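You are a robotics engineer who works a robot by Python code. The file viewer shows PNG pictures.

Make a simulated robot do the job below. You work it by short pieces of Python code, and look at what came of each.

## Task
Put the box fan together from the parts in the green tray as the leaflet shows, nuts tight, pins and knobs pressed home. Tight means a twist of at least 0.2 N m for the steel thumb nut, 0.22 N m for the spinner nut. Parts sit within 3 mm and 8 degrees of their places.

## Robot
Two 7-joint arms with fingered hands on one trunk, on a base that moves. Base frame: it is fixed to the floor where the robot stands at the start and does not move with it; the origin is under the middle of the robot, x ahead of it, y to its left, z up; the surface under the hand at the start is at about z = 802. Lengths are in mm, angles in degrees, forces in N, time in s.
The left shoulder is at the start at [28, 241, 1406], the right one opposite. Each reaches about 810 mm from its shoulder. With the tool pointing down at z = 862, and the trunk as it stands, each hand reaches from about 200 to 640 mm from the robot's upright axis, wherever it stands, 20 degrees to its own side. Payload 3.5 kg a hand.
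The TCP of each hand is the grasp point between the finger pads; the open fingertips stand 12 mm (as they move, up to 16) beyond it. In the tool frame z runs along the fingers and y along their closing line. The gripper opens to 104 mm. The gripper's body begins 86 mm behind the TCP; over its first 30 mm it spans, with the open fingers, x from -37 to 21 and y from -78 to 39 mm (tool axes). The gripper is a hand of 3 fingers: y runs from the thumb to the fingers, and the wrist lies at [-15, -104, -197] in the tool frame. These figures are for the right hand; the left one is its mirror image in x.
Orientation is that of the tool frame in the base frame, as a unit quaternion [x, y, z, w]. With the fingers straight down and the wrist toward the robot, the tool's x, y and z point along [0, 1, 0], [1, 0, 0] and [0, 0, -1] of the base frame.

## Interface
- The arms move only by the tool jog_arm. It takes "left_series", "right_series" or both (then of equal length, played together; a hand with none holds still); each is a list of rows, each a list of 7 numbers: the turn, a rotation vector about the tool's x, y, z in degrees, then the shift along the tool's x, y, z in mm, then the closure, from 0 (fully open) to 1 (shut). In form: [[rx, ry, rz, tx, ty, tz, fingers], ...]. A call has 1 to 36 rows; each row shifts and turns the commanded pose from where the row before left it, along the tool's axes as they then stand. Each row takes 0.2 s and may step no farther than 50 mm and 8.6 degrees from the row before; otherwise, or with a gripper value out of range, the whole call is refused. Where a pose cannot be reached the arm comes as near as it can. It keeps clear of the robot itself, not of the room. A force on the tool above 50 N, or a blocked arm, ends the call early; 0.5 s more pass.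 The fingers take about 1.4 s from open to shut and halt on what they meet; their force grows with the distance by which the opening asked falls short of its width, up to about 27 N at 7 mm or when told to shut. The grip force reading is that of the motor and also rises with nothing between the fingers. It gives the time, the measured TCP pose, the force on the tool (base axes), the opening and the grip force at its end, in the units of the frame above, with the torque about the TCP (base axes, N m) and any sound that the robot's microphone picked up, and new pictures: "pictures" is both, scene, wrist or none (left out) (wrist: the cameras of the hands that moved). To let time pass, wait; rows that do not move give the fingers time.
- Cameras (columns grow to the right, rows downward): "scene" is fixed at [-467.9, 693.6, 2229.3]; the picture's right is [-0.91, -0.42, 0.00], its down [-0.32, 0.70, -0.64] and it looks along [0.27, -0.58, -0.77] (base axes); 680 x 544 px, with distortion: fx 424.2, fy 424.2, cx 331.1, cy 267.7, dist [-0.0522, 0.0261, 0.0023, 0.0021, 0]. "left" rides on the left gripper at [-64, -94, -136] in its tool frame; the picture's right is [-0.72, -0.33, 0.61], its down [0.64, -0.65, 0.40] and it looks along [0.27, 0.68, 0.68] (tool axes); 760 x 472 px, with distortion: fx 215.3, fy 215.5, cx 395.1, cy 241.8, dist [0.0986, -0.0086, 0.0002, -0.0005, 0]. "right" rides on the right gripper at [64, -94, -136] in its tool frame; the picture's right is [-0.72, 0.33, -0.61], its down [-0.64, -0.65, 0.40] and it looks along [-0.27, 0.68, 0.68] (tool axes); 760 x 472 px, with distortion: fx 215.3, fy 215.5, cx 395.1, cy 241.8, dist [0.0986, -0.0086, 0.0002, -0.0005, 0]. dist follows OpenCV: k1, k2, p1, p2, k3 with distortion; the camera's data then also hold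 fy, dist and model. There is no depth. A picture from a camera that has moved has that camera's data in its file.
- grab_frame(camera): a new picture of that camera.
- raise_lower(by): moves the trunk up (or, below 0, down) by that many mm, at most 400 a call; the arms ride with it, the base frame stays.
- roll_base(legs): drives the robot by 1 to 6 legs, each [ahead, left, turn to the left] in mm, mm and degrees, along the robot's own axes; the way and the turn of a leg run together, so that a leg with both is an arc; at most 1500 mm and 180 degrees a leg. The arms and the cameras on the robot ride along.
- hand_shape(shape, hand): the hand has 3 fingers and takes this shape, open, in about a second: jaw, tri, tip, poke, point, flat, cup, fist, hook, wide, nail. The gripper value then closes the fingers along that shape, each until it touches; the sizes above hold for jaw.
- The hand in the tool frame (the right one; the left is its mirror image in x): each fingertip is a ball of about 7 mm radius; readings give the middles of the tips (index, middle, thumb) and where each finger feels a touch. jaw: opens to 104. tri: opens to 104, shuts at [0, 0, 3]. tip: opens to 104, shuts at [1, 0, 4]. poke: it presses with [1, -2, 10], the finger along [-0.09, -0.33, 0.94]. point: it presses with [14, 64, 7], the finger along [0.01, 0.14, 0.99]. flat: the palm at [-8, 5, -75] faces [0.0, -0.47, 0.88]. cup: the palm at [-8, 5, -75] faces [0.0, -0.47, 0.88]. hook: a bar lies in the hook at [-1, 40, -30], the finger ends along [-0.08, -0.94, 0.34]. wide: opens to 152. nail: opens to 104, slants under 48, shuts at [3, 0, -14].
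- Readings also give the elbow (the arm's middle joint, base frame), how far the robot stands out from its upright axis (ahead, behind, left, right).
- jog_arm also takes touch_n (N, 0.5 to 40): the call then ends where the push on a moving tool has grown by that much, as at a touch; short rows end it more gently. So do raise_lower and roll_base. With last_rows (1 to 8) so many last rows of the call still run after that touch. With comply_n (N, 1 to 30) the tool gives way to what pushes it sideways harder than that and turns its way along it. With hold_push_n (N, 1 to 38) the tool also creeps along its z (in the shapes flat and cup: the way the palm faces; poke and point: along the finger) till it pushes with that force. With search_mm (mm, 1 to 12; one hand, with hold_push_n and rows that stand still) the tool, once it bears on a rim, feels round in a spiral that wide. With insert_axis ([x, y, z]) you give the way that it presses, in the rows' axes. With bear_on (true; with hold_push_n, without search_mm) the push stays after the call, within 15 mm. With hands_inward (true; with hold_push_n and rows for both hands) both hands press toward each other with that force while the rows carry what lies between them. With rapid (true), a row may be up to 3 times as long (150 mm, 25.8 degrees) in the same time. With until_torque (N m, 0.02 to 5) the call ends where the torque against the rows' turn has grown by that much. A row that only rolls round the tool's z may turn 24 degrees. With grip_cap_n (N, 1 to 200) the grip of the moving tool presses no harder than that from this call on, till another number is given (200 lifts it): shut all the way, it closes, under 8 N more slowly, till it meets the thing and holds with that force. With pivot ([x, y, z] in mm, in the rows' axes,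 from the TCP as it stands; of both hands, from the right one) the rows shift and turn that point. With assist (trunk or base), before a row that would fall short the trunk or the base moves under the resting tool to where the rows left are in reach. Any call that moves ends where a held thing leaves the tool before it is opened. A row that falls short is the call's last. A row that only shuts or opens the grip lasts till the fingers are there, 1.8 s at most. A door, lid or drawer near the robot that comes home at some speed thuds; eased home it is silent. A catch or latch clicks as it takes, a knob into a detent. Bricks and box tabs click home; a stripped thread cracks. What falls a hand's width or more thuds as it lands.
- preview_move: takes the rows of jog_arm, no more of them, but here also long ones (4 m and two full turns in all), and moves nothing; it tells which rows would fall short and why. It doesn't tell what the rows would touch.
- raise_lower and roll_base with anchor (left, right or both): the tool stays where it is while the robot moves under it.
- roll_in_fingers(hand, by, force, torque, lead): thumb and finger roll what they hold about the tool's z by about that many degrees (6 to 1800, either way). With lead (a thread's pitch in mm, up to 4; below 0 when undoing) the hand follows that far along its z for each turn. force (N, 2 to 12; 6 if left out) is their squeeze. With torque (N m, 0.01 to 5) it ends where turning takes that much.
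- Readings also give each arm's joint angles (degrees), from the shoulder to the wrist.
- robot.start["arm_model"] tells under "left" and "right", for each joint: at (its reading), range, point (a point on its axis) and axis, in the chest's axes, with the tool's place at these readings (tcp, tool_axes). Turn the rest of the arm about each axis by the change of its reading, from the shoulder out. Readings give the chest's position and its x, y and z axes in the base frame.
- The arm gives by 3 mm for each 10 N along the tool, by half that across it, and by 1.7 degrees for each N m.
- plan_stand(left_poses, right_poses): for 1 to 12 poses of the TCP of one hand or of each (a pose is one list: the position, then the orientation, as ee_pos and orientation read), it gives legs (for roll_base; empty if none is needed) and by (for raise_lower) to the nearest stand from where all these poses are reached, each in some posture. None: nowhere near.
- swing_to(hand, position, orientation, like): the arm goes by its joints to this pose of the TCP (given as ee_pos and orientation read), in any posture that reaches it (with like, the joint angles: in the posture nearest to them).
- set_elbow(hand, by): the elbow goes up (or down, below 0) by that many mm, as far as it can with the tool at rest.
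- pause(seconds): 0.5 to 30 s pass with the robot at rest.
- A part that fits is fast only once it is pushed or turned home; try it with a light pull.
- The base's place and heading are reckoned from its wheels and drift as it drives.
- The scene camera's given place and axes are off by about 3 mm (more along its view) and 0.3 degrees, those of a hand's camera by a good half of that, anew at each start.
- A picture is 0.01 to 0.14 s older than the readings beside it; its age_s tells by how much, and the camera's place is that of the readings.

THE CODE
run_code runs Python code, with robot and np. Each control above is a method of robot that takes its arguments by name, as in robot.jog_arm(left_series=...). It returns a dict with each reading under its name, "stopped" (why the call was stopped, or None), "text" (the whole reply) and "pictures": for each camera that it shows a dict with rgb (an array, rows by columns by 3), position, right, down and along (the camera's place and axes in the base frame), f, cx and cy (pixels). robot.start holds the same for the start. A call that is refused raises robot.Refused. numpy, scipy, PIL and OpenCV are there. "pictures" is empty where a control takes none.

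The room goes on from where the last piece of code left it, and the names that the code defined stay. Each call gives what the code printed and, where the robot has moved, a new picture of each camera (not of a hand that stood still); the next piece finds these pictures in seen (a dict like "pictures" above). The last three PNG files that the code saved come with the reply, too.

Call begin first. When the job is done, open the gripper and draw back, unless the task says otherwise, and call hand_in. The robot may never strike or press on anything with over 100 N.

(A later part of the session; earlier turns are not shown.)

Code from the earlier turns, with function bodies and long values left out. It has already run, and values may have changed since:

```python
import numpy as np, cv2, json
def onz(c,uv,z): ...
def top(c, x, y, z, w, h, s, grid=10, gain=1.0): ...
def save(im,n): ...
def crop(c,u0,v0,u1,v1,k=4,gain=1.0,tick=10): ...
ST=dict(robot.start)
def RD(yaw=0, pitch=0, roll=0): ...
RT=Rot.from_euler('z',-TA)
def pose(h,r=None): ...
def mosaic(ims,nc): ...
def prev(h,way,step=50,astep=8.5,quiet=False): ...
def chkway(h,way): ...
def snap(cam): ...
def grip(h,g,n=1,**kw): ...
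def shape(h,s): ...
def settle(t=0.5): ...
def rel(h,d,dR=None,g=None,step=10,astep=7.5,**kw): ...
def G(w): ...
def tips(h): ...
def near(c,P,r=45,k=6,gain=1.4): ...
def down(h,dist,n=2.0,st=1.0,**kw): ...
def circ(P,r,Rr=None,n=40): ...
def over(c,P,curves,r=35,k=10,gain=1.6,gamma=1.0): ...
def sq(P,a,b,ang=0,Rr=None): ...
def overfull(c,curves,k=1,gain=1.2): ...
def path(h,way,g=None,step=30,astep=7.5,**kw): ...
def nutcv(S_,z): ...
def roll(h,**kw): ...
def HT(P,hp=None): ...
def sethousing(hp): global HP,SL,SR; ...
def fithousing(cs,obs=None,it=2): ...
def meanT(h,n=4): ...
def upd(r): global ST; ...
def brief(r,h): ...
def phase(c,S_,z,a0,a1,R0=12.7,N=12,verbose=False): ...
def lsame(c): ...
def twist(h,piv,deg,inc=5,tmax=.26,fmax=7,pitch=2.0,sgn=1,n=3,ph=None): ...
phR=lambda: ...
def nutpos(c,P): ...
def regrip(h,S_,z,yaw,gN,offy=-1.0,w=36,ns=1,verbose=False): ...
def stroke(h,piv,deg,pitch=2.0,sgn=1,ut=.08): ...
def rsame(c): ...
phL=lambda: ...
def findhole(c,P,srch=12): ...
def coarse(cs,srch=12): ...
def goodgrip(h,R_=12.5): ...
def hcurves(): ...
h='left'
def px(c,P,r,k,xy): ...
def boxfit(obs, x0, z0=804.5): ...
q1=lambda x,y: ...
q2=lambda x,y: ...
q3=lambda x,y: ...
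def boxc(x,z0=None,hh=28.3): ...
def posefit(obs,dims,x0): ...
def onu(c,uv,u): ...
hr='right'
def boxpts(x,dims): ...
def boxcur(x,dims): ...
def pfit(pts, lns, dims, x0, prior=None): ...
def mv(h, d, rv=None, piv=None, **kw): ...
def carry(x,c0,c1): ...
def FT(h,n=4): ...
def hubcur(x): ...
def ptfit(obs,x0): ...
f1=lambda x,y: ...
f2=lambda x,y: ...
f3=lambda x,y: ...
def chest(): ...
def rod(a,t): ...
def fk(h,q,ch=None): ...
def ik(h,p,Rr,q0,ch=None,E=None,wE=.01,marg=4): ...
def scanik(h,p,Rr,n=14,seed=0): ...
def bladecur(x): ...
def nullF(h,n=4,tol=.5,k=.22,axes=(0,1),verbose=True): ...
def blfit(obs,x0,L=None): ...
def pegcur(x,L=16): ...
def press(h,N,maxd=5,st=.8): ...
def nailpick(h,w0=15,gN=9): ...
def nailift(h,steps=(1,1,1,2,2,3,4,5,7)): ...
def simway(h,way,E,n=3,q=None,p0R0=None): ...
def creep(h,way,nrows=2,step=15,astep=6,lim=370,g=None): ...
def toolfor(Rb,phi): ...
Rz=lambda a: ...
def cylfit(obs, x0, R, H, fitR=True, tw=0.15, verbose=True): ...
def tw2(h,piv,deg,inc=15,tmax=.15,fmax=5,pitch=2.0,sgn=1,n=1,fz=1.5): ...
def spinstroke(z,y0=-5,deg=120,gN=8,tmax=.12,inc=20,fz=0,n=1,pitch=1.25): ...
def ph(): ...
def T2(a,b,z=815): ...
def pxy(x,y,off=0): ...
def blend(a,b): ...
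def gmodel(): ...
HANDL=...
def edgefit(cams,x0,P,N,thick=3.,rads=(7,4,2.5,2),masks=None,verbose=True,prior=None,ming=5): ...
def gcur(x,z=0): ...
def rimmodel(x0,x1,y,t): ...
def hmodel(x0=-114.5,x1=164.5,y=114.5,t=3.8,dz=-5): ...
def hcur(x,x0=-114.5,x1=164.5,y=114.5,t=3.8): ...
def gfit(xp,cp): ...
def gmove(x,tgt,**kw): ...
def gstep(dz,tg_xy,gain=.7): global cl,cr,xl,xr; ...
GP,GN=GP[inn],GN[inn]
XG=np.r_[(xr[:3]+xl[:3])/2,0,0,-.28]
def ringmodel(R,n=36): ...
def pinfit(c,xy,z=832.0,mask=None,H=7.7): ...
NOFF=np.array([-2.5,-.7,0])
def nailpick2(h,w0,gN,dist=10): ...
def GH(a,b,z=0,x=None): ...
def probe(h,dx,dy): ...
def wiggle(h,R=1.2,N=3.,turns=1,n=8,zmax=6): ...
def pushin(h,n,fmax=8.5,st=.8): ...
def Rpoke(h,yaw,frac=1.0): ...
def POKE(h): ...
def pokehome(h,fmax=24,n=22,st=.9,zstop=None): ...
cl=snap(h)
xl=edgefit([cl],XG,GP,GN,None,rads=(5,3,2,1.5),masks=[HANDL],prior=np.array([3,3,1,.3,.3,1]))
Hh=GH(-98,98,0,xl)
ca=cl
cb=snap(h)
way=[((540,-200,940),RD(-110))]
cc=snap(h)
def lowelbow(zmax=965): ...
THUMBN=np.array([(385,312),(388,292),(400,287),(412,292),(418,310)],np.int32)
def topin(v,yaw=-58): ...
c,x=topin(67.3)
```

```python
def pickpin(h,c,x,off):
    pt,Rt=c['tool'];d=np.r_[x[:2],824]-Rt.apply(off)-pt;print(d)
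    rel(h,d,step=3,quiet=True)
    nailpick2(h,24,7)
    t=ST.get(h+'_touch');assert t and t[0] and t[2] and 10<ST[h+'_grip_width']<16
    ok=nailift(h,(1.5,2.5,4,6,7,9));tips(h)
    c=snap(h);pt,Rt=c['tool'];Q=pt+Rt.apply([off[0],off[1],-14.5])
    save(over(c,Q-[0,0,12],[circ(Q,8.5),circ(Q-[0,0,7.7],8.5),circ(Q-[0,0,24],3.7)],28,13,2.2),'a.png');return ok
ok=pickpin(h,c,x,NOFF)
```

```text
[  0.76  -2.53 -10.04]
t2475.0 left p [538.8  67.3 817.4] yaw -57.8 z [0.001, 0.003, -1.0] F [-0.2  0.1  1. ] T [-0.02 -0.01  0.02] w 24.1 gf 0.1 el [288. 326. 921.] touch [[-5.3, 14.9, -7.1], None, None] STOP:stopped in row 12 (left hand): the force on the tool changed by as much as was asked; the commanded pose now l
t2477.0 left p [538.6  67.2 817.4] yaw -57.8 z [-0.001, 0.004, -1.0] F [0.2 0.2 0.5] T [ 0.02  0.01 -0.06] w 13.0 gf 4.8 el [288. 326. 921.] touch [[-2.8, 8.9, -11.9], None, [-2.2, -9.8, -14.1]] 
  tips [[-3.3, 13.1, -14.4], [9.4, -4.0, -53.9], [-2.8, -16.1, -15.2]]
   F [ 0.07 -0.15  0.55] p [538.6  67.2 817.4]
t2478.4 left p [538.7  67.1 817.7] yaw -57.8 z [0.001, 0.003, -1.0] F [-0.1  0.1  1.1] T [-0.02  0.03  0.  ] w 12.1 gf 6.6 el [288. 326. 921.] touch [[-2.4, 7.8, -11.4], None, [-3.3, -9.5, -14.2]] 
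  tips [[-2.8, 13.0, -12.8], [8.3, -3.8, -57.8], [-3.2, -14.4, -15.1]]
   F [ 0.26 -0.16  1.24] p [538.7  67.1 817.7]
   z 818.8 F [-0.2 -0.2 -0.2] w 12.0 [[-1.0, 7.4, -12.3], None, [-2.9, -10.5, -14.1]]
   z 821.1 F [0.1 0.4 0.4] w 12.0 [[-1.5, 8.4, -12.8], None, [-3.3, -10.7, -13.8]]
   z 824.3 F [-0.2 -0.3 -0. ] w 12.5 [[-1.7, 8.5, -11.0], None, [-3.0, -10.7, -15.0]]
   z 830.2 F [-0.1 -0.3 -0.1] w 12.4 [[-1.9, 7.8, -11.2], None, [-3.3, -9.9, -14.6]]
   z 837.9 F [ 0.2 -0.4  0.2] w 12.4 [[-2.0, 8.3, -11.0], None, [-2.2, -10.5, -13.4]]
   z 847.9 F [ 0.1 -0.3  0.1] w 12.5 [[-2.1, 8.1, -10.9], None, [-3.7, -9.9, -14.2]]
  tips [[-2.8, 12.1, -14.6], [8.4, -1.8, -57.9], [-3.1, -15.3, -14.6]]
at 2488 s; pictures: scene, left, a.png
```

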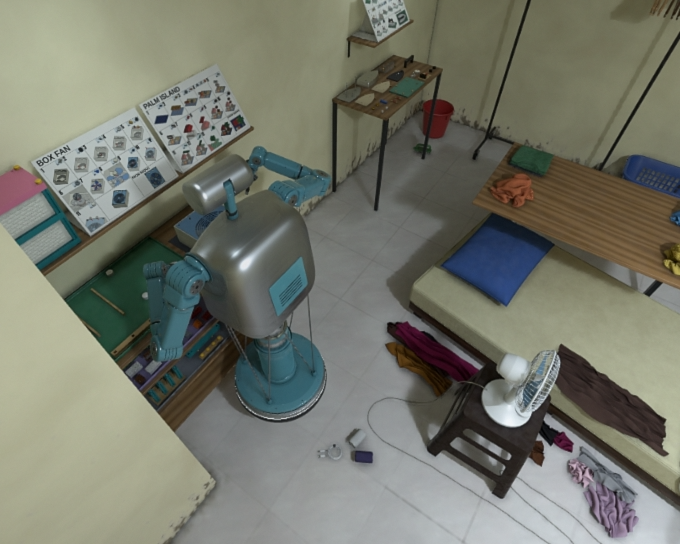

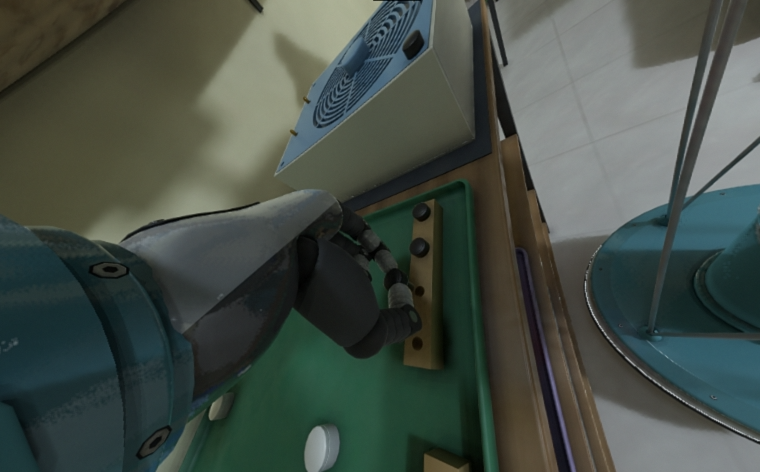

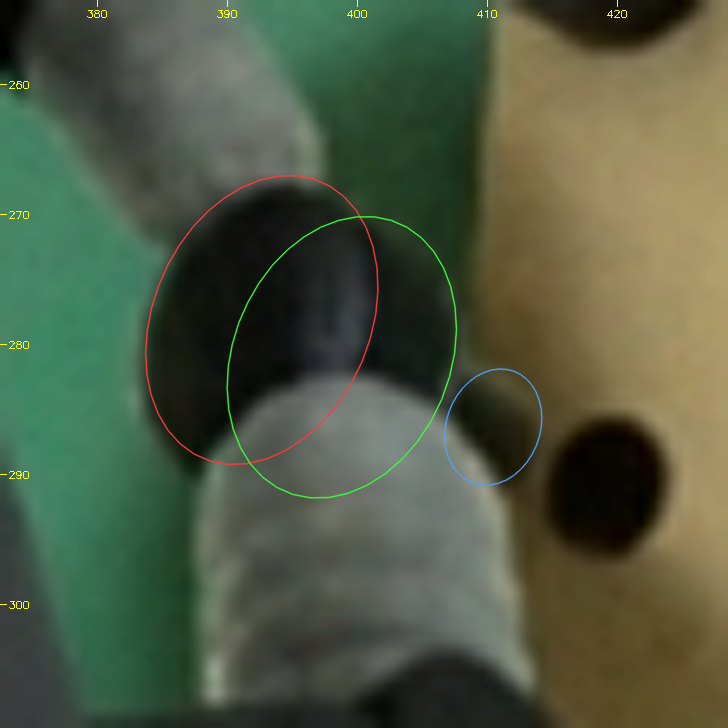

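```python
import inspect
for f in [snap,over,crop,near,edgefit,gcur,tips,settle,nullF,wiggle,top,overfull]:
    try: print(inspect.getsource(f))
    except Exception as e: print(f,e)
Hh=GH(-98,-98);print(Hh)
for yw in (-90,-80,-70):
    Rq=RD(yw)
    way=[((560,60,885),RD(-65)),((550,-30,940),RD(-70)),((520,-200,955),Rq),(np.r_[Hh[:2],940]-Rq.apply(NOFF),Rq),(np.r_[Hh[:2],895]-Rq.apply(NOFF),Rq)]
    print(yw,prev(h,way),chkway(h,way))
brief(ST,h);brief(ST,hr)
```

```text
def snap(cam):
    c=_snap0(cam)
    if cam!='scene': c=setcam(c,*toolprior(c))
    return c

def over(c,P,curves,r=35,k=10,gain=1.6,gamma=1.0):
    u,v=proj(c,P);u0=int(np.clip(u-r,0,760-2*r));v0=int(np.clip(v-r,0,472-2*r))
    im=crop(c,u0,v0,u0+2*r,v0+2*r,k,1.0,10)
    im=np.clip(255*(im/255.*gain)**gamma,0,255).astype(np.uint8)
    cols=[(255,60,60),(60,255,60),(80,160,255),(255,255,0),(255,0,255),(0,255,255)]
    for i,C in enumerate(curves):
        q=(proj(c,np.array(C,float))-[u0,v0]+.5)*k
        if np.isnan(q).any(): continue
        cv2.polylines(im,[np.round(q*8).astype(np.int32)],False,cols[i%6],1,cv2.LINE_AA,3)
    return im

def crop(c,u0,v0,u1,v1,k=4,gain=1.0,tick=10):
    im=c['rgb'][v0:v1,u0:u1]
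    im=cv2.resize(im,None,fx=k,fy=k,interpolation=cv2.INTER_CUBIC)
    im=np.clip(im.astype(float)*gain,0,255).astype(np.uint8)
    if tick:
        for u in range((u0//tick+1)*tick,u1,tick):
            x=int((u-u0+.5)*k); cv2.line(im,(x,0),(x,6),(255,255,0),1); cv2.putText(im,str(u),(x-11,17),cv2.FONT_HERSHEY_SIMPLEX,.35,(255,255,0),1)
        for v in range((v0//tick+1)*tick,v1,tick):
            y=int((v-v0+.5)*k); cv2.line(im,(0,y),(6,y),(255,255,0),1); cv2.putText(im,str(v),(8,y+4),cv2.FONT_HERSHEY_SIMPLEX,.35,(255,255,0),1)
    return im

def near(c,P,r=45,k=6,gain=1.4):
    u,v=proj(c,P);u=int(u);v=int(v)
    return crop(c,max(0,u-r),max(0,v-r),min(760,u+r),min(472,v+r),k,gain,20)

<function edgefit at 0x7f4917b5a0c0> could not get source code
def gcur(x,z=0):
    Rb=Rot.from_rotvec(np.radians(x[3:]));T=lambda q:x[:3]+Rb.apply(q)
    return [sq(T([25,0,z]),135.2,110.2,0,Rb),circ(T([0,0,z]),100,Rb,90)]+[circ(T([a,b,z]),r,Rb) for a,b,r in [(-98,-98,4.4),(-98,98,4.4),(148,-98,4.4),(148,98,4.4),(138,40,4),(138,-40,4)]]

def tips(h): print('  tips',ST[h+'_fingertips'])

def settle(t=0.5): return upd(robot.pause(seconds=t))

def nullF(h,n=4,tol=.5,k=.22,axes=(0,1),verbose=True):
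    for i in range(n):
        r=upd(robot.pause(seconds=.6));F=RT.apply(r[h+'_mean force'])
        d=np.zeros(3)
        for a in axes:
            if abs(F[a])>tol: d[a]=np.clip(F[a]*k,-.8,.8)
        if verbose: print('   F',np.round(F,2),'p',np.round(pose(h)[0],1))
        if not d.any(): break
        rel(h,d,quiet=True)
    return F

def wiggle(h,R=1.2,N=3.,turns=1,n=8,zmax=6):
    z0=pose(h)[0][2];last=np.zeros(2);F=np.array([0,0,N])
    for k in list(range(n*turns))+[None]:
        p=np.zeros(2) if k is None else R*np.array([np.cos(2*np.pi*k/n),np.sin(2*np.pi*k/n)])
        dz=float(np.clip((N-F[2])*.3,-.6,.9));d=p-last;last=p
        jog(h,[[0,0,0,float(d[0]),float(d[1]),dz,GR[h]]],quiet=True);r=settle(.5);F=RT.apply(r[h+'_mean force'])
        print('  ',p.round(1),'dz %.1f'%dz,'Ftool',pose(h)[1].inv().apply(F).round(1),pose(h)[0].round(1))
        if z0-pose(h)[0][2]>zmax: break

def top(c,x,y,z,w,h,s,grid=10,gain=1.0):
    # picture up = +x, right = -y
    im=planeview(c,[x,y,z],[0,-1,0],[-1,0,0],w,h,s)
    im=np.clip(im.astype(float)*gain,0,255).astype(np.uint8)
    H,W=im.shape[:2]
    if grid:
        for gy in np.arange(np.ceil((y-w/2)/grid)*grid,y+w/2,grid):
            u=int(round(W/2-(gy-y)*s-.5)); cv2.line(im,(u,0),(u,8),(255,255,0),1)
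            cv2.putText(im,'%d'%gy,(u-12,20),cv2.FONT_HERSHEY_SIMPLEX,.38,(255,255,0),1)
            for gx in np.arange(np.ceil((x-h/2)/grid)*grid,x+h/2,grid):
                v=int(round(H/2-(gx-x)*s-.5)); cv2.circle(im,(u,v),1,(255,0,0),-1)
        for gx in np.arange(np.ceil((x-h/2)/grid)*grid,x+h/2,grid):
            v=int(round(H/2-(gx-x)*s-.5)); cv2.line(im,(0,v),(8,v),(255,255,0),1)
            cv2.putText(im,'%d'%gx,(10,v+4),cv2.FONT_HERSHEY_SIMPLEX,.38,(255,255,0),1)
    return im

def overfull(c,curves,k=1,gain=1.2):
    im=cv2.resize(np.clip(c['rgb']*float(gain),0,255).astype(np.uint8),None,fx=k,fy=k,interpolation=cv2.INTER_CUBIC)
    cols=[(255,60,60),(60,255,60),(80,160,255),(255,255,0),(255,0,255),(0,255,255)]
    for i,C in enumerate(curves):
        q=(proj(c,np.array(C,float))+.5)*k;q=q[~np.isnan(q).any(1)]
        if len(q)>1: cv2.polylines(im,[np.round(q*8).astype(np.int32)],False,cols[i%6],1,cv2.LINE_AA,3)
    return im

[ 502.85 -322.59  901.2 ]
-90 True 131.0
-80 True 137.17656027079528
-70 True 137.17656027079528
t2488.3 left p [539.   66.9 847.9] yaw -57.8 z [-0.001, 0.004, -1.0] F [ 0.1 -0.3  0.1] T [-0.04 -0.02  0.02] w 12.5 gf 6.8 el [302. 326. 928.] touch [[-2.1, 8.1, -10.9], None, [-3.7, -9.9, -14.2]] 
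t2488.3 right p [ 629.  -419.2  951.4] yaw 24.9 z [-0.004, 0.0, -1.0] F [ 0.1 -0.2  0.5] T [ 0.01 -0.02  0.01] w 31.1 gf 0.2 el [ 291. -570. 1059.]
at 2488 s; pictures: scene
```

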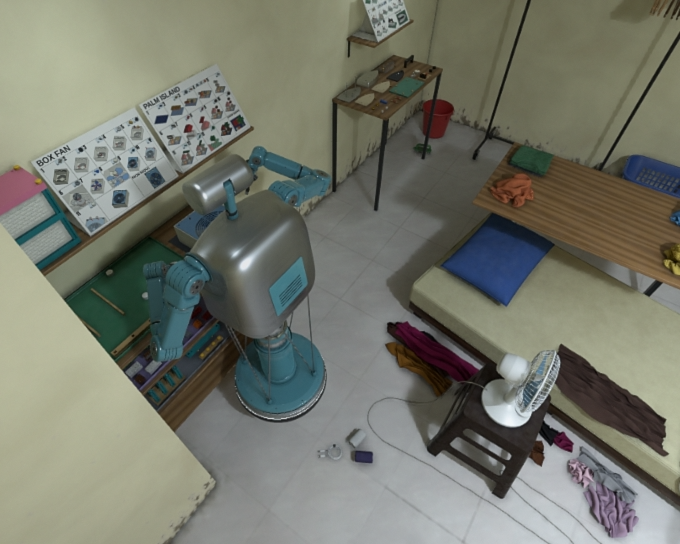

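```python
rel(hr,[10,-20,0])
Rq=RD(-85)
way=[((560,60,885),RD(-65)),((550,-30,940),RD(-70)),((520,-200,955),Rq),(np.r_[Hh[:2],945]-Rq.apply(NOFF),Rq)]
creep(h,way,5,16,6,378)
brief(ST,h)
settle(.6);c=snap(h);cr=snap(hr)
save(overfull(c,gcur(XG),2),'a.png');save(overfull(cr,gcur(XG),2),'b.png')
```

```text
t2489.3 right p [ 639.7 -440.1  950.8] yaw 24.9 z [-0.004, 0.0, -1.0] F [ 0.6  0.6 -0.4] T [ 0.02  0.01 -0.01] w 31.1 gf 0.1 el [ 296. -569. 1062.]  
   [558.  34. 899.] el [369. 302. 936.] [ 27.  26. -28. 133.  51. -94. -11.]
   [547. -30. 940.] el [430. 254. 948.] [  39.   17.  -38.  131.   50. -100.   -2.]
   [ 535. -106.  945.] el [478. 219. 981.] [ 51.  12. -54. 123.  52. -92.   5.]
   [ 522. -184.  952.] el [ 502.  161. 1006.] [ 58.   0. -62. 111.  52. -88.   5.]
   [ 511. -261.  948.] el [ 530.  112. 1070.] [ 73.  -8. -77.  97.  58. -72.  13.]
   [ 504. -323.  945.] el [ 530.   62. 1130.] [ 86. -18. -88.  82.  67. -59.  18.]
t2497.9 left p [ 504.4 -322.7  944.7] yaw -85.0 z [0.003, 0.005, -1.0] F [0.6 0.4 0.2] T [-0.04  0.01 -0.01] w 12.4 gf 7.4 el [ 530.   62. 1130.] touch [[-2.1, 8.7, -12.9], None, [-2.3, -9.6, -14.9]]
at 2498 s; pictures: scene, right, left, a.png, b.png
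```

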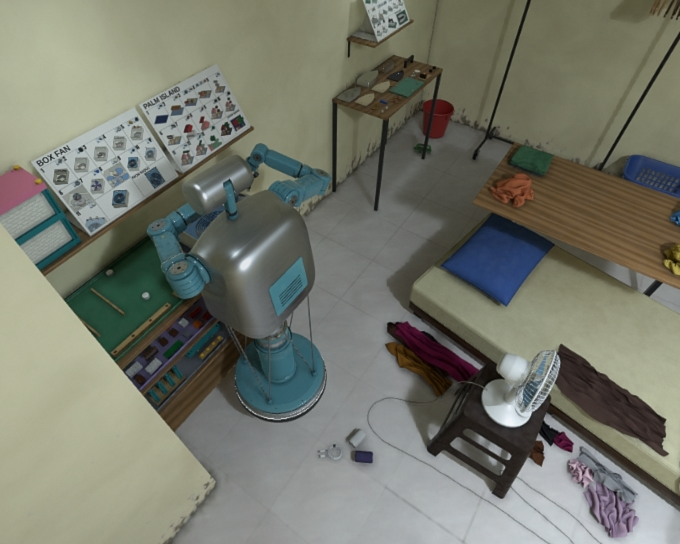

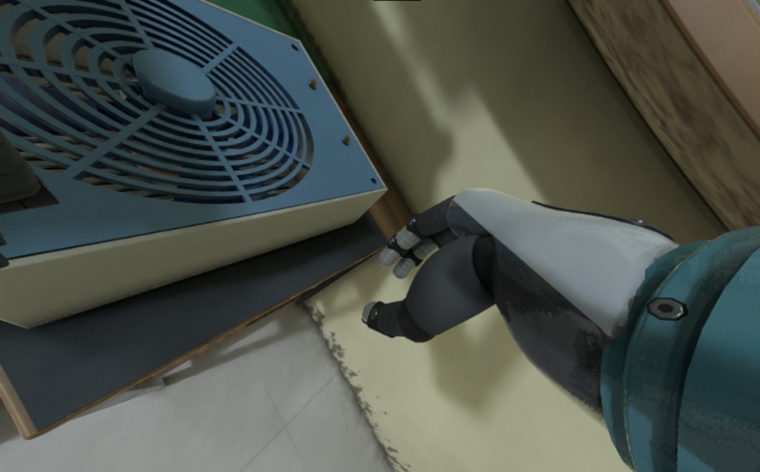

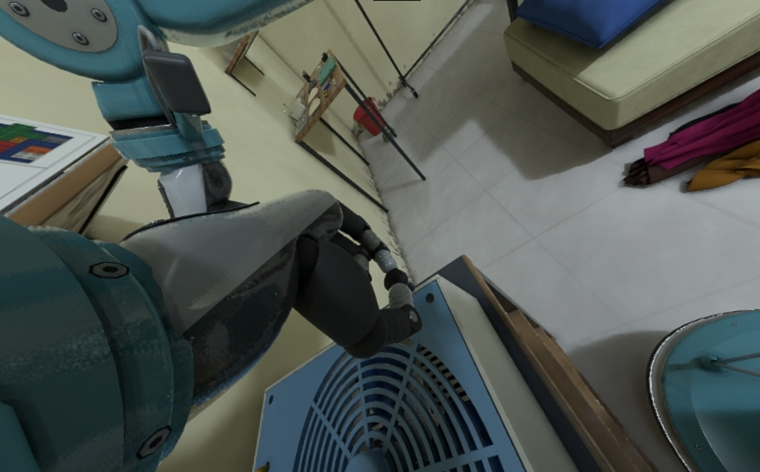

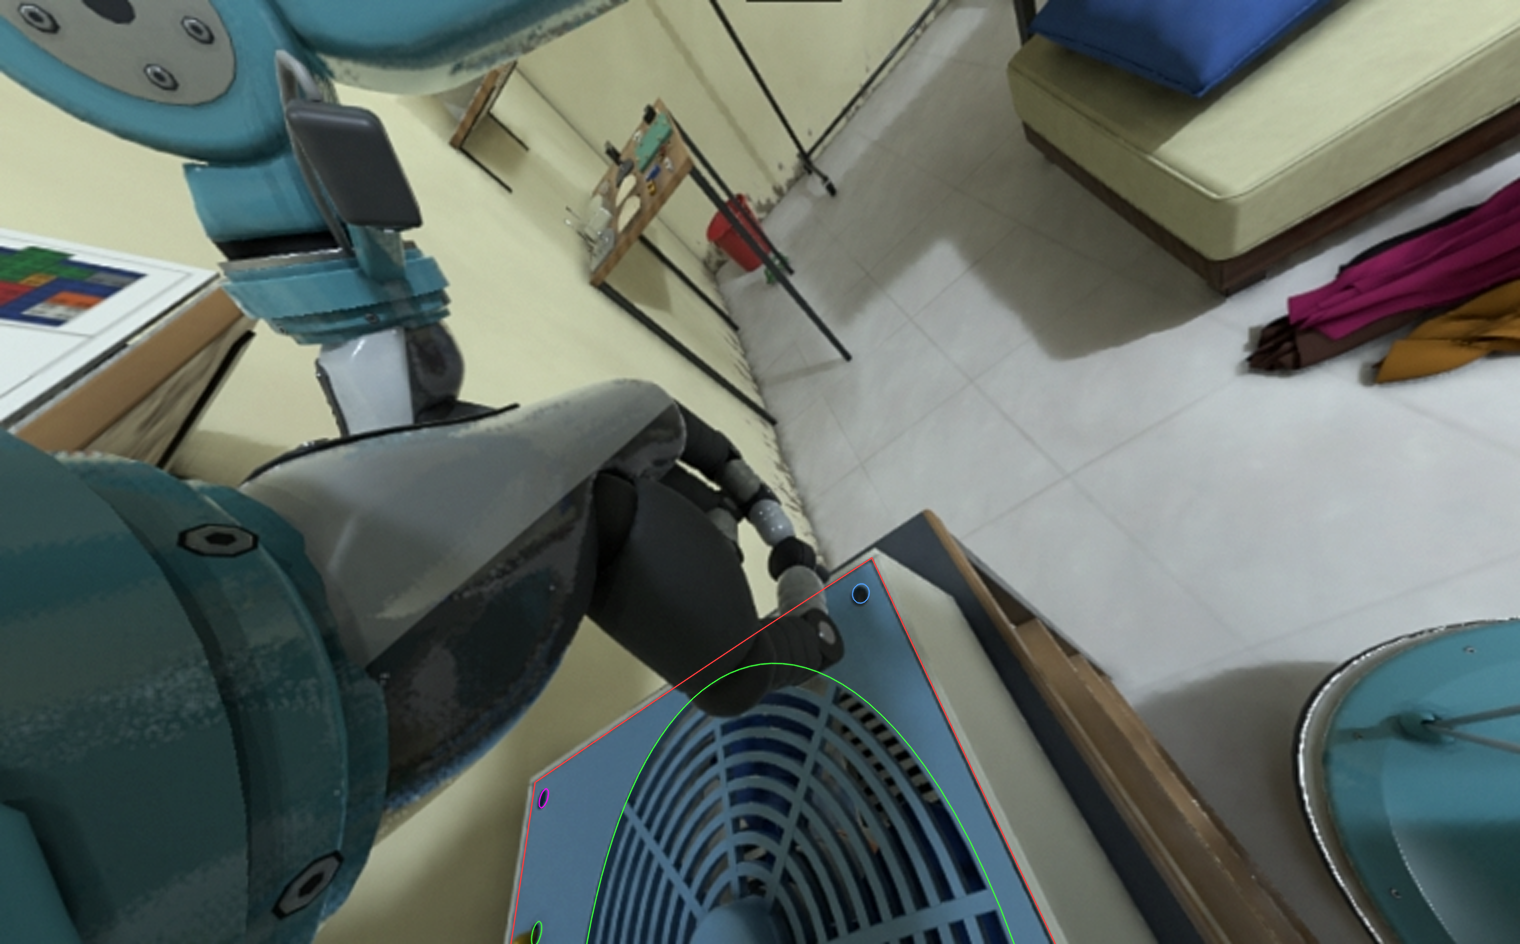

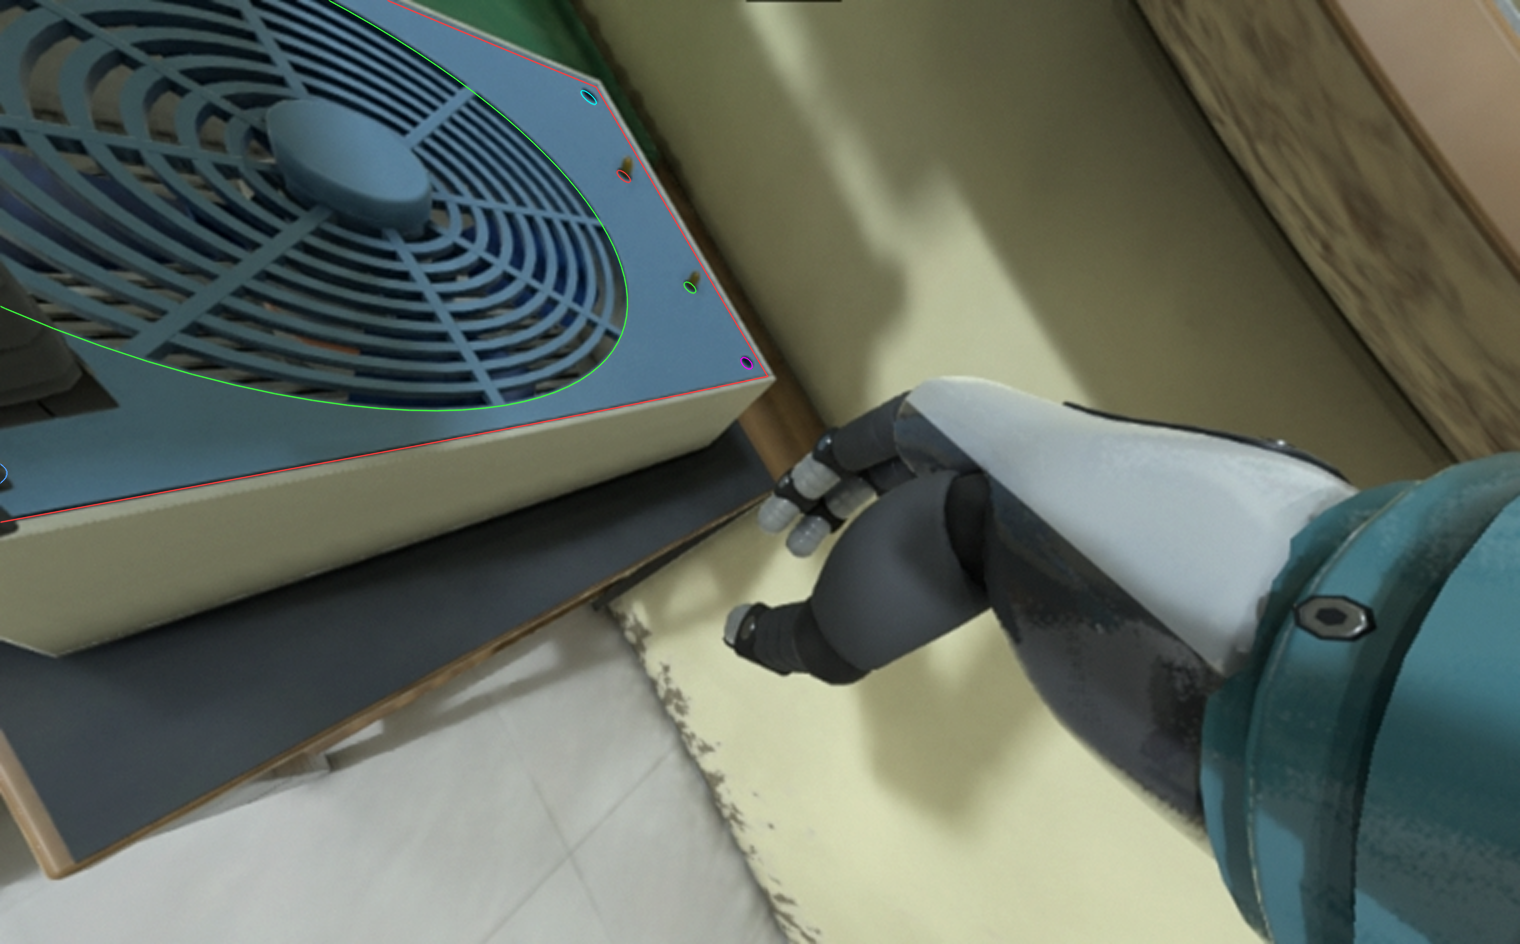

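```python
p,Rr=pose(h);d=np.r_[Hh[:2],921]-Rr.apply(NOFF)-p;print(d)
rel(h,d,step=6);settle(.6)
def pinov(h,Hh,off=NOFF):
    c=snap(h);pt,Rt=c['tool'];Q=pt+Rt.apply([off[0],off[1],-14.5]);T=pt+Rt.apply([off[0],off[1],10])
    print('pin tip',T.round(1),'hole',Hh.round(1))
    im1=over(c,Hh+[0,0,12],[circ(Q,8.5),circ(Q-[0,0,7.7],8.5),circ(T,3.7),circ(Hh,4.5)],28,13,2.0)
    im2=over(c,Hh+[0,0,12],[],28,13,2.0)
    save(np.hstack([im1,im2]),'a.png');return c
c=pinov(h,Hh)
```

```text
[  0.81  -0.72 -23.6 ]
t2499.6 left p [ 506.9 -323.7  920.5] yaw -84.9 z [0.002, 0.002, -1.0] F [0.1 0.5 0.4] T [0.02 0.02 0.01] w 12.4 gf 7.0 el [ 527.   60. 1118.] touch [[-2.4, 8.0, -12.0], None, [-3.1, -9.5, -14.1]] 
pin tip [ 503.6 -323.1  910.7] hole [ 502.9 -322.6  901.2]
at 2500 s; pictures: scene, left, a.png
```

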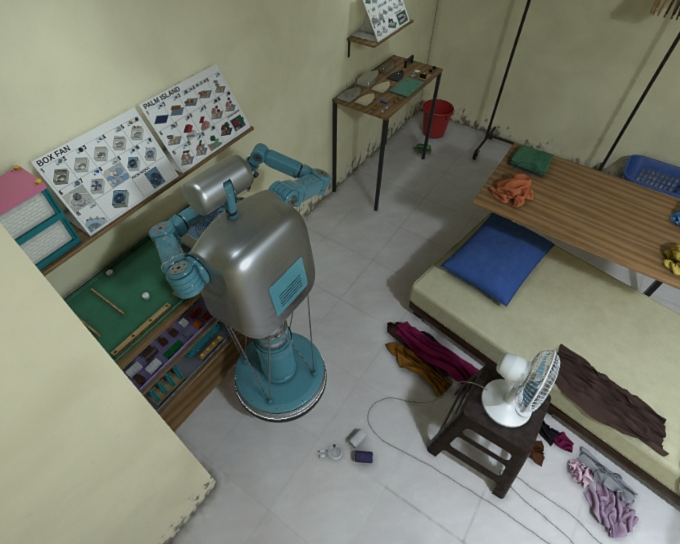

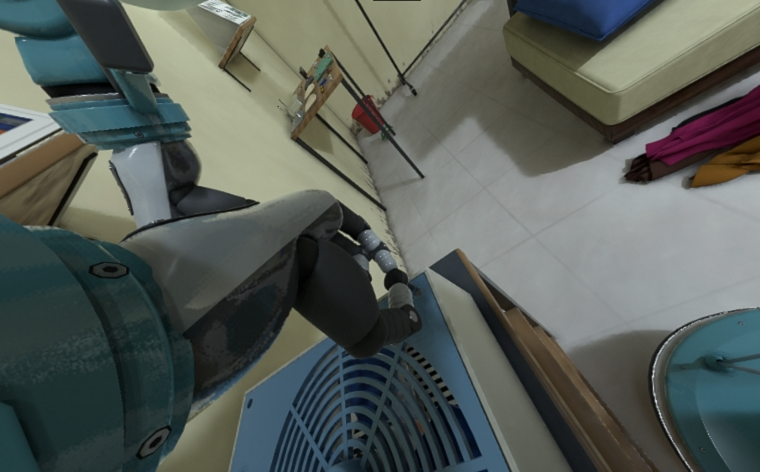

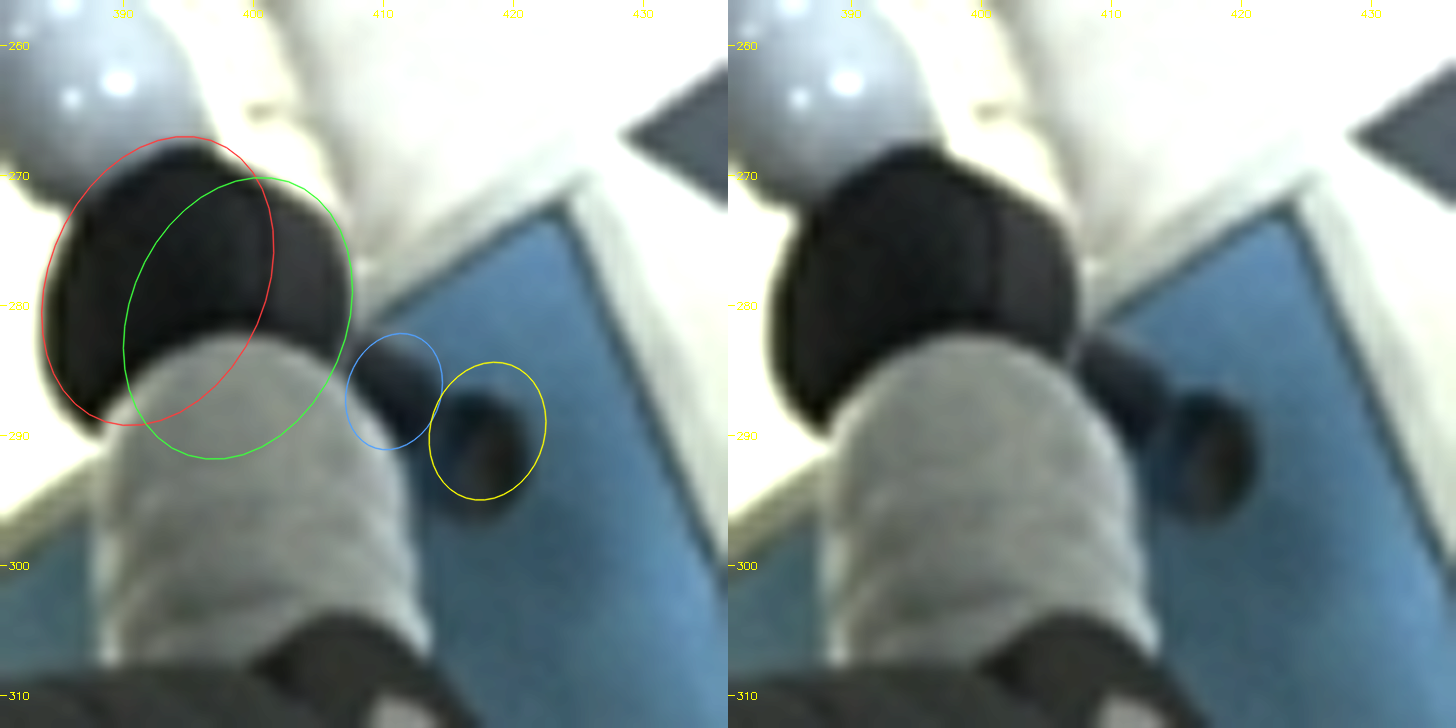

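```python
Hs=onz(c,416.3,291.6,901.2) if 'u,v' in inspect.getsource(onz) else onz(c,(416.3,291.6),901.2);print(Hs)
```

```text
[ 504.94 -321.81  901.2 ]
at 2500 s; pictures: none, as the robot has not moved
```

```python
rel(h,[.9,.8,-3],step=2);settle(.6)
c=pinov(h,Hs)
down(h,16,1.8,.8)
r=settle(.6);brief(r,h)
c=snap(h);save(over(c,Hs+[0,0,10],[circ(Hs,4.5)],28,13,2.0),'b.png')
```

```text
t2500.9 left p [ 505.6 -323.3  917.1] yaw -84.9 z [0.002, 0.002, -1.0] F [ 0.1 -0.4  0.6] T [-0.02  0.02 -0.04] w 12.4 gf 6.9 el [ 527.   66. 1113.] touch [[-2.0, 8.3, -11.7], None, [-3.2, -10.5, -14.4]] 
pin tip [ 502.6 -322.4  907.7] hole [ 504.9 -321.8  901.2]
t2504.8 left p [ 505.9 -322.5  908.2] yaw -84.9 z [0.002, 0.002, -1.0] F [-0.3  1.  -0.2] T [-0.01  0.01  0.  ] w 12.5 gf 7.3 el [ 528.   61. 1107.] touch [[-1.9, 8.6, -12.0], None, [-2.7, -10.2, -14.4]] STOP:stopped in row 14 (left hand): the force on the tool changed by as much as was asked; the commanded pose now l
t2505.4 left p [ 505.8 -322.5  908.2] yaw -84.9 z [0.002, 0.002, -1.0] F [ 0.2  0.3 -0.1] T [ 0.02 -0.04  0.05] w 12.5 gf 7.4 el [ 526.   63. 1107.] touch [[-1.7, 7.9, -11.1], None, [-2.9, -9.9, -13.8]]
at 2505 s; pictures: scene, left, a.png, b.png
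```

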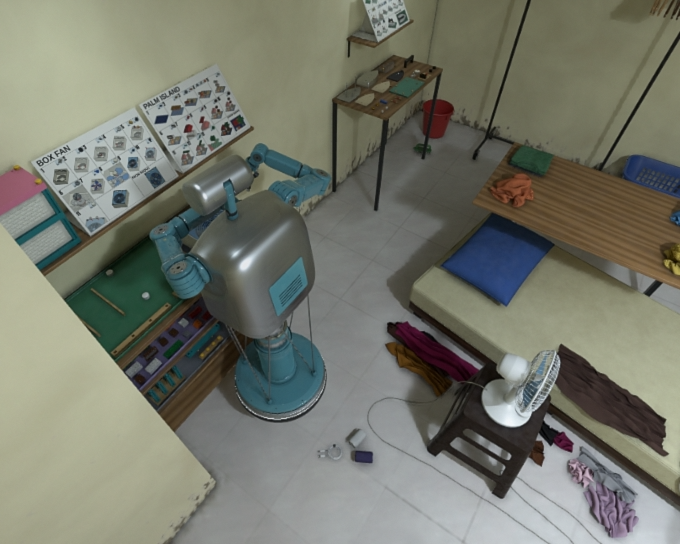

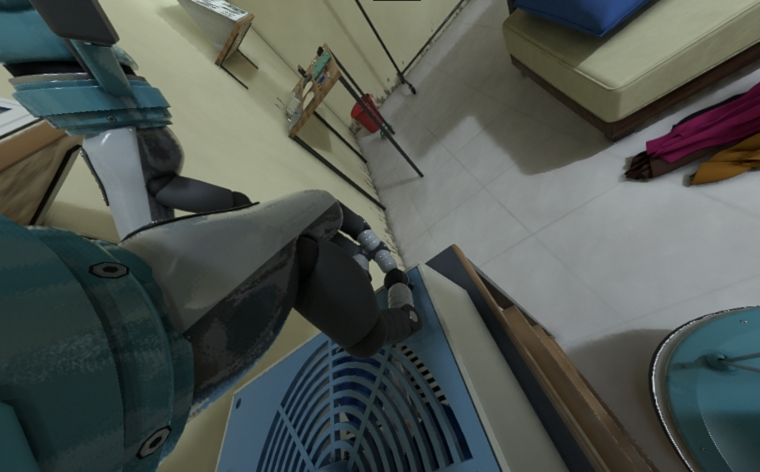

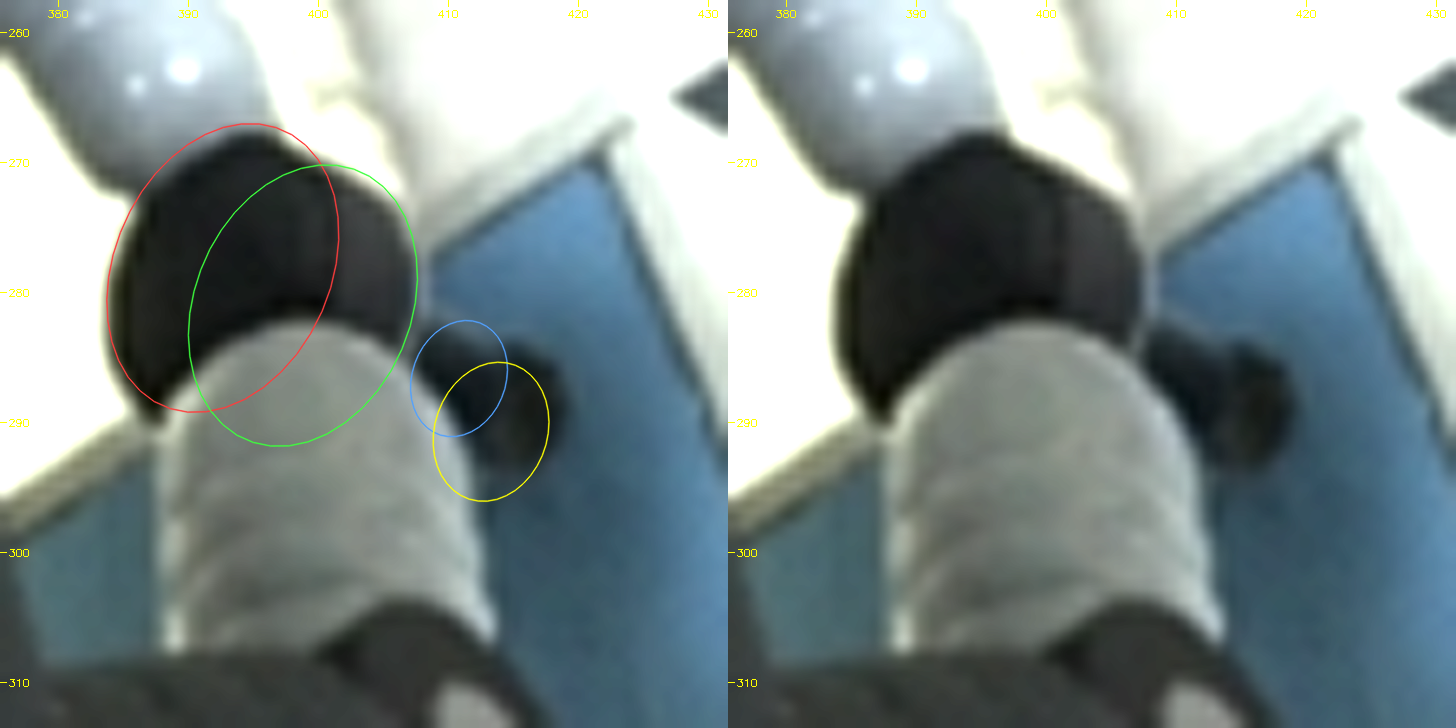

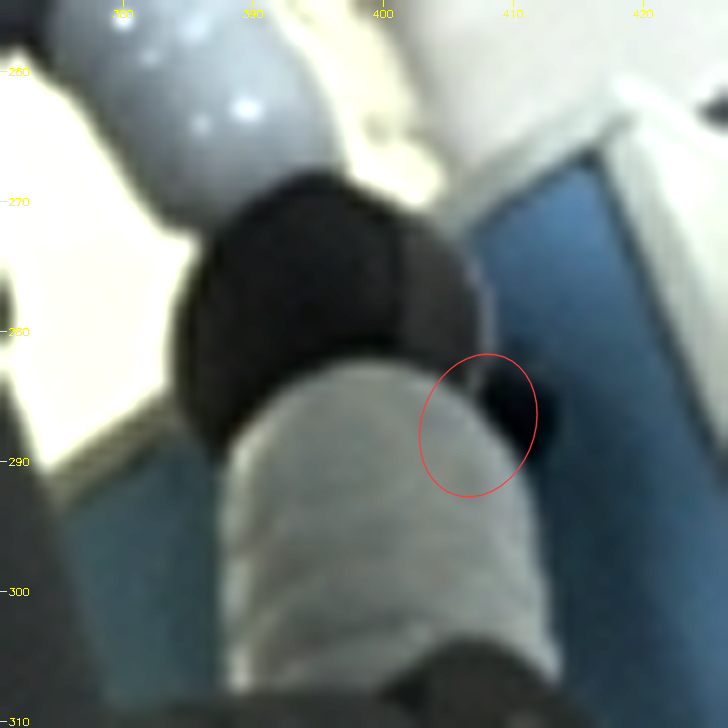

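```python
F=pushin(h,3,fmax=2.5)
grip(h,1.0,2,grip_cap_n=11)
F=pushin(h,12,fmax=8.0)
c=snap(h);save(over(c,Hs+[0,0,10],[circ(Hs,4.5)],28,13,2.0),'b.png')
```

```text
F [ 0.2 -0.1  2.5] [ 505.9 -322.6  908. ] 12.5 6.4 [[-2.1, 7.9, -10.5], None, [-2.5, -10.1, -13.2]]
  F [ 0.1 -0.2  2.3] [ 505.8 -322.5  907.9] 12.5 6.9 [[-2.3, 8.0, -10.9], None, [-2.9, -9.7, -14.3]]
  F [0.1 0.1 3.1] [ 506.5 -322.9  907.9] 12.8 7.1 [[-2.8, 8.6, -11.1], None, [-2.6, -9.7, -12.5]]
t2508.4 left p [ 506.6 -322.9  907.8] yaw -84.9 z [0.002, 0.002, -1.0] F [0.3 0.2 3. ] T [0.03 0.02 0.02] w 12.7 gf 10.9 el [ 527.   61. 1105.] touch [[-2.3, 8.8, -11.2], None, [-1.9, -9.8, -12.4]] 
  F [0.8 0.3 4.7] [ 506.8 -322.9  907.5] 12.5 11.0 [[-2.8, 8.5, -11.0], None, [-1.6, -10.4, -12.2]]
  F [0.8 0.6 4.6] [ 506.2 -321.9  906.6] 12.5 11.6 [[-2.6, 7.7, -10.7], None, [-2.5, -10.7, -11.9]]
  F [0.1 0.5 3.1] [ 507.3 -323.2  905.6] 12.5 11.1 [[-3.2, 7.9, -11.3], None, [-1.5, -10.1, -10.9]]
  F [0.5 0.9 3.5] [ 507.  -323.3  902.9] 12.5 11.3 [[-3.6, 7.8, -10.8], None, [-2.1, -9.9, -11.6]]
  F [ 0.6 -0.8  2.6] [ 506.1 -322.   904.2] 12.6 11.3 [[-2.2, 8.0, -10.9], None, [-2.3, -10.8, -13.7]]
  F [0.4 0.1 3.4] [ 507.1 -322.7  902.8] 12.6 10.6 [[-3.4, 7.6, -11.6], None, [-2.7, -9.7, -12.0]]
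  F [0.  0.9 3.5] [ 506.6 -323.3  901. ] 12.6 11.5 [[-3.7, 7.8, -11.5], None, [-2.8, -9.6, -12.3]]
  F [1.1 2.2 4.6] [ 506.5 -323.3  900.7] 12.5 10.6 [[-3.9, 7.2, -10.7], None, [-2.1, -10.1, -11.2]]
  F [0.9 2.5 5.8] [ 506.2 -322.4  901. ] 12.7 10.9 [[-2.6, 8.4, -11.1], None, [-3.1, -9.9, -11.2]]
  F [1.4 2.2 5.9] [ 506.2 -322.4  901. ] 12.7 11.3 [[-2.8, 7.5, -11.0], None, [-2.2, -10.0, -11.6]]
  F [1.3 0.9 4.8] [ 506.3 -324.6  899.5] 12.7 10.6 [[-3.1, 8.6, -12.4], None, [-4.8, -9.6, -14.2]]
  F [ 1.6 -0.7  6.7] [ 506.2 -324.4  899.3] 12.7 10.7 [[-2.5, 7.4, -11.0], None, [-4.6, -10.4, -15.0]]
at 2520 s; pictures: scene, left, b.png
```

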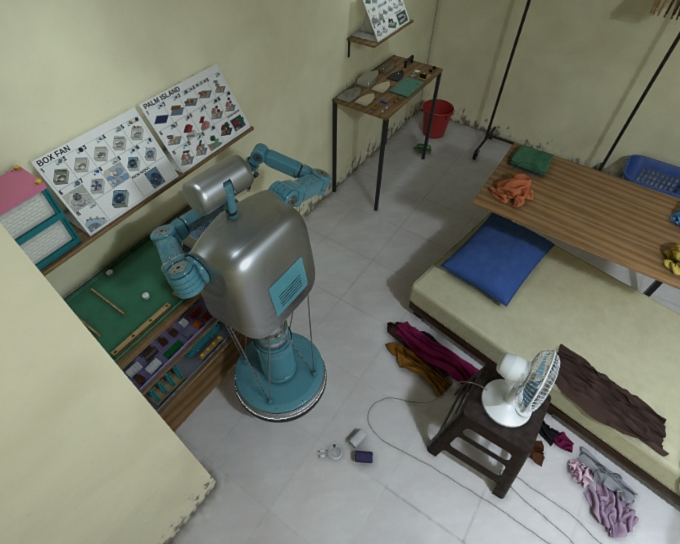

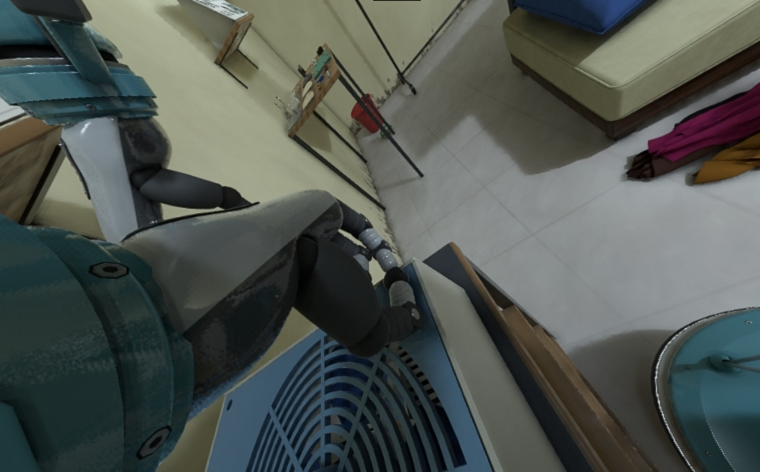

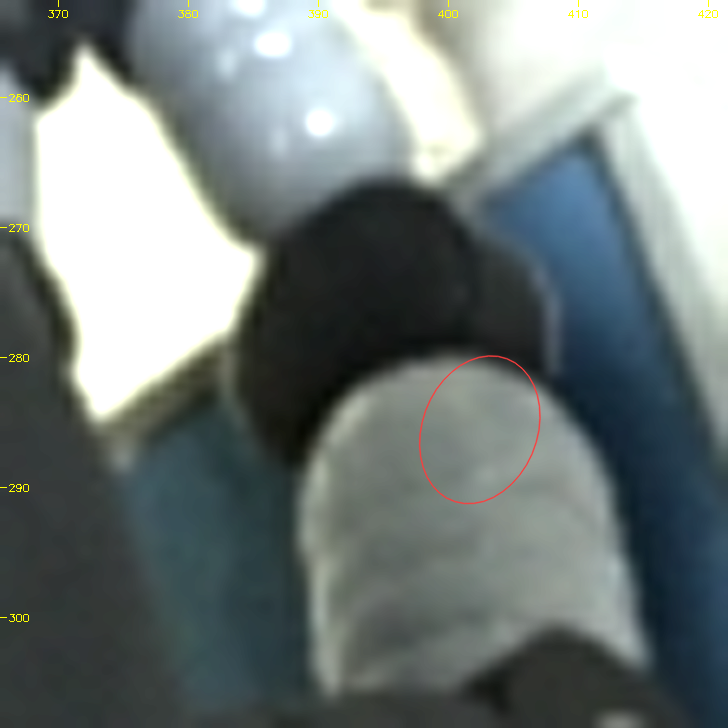

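```python
rel(h,[0,0.6,2.0],step=2,quiet=True);nullF(h,2,tol=.7)
grip(h,G(28),2);rel(h,[0,0,45],step=8)
settle(.6);c=snap(h)
Hh=GH(-98,-98)
save(over(c,Hh+[0,0,8],[circ(Hh+[0,0,z],8.5) for z in (8,14)],28,13,2.0),'a.png')
x=pinfit(c,Hh[:2],z=914.,mask=None);print(x)
```

```text
F [ 1.23 -1.11  2.6 ] p [ 506.1 -324.   900.6]
   F [ 1.33 -0.94  2.7 ] p [ 506.1 -324.   900.6]
t2523.3 left p [ 505.8 -322.4  898.1] yaw -84.9 z [0.004, 0.001, -1.0] F [0.  0.2 1.2] T [-0.    0.01  0.  ] w 28.2 gf 0.0 el [ 525.   59. 1104.]  
t2524.9 left p [ 506.9 -322.1  942.2] yaw -84.9 z [0.004, 0.001, -1.0] F [-0.5 -0.3 -0.9] T [ 0.03 -0.03 -0.01] w 28.4 gf 0.0 el [ 531.   59. 1125.]  
fit [ 504.18 -322.12  914.  ] rot [-0. -0.  0.] n [48] med 0.19
[ 504.18 -322.12  914.     -0.     -0.      0.  ]
at 2526 s; pictures: scene, left, a.png
```

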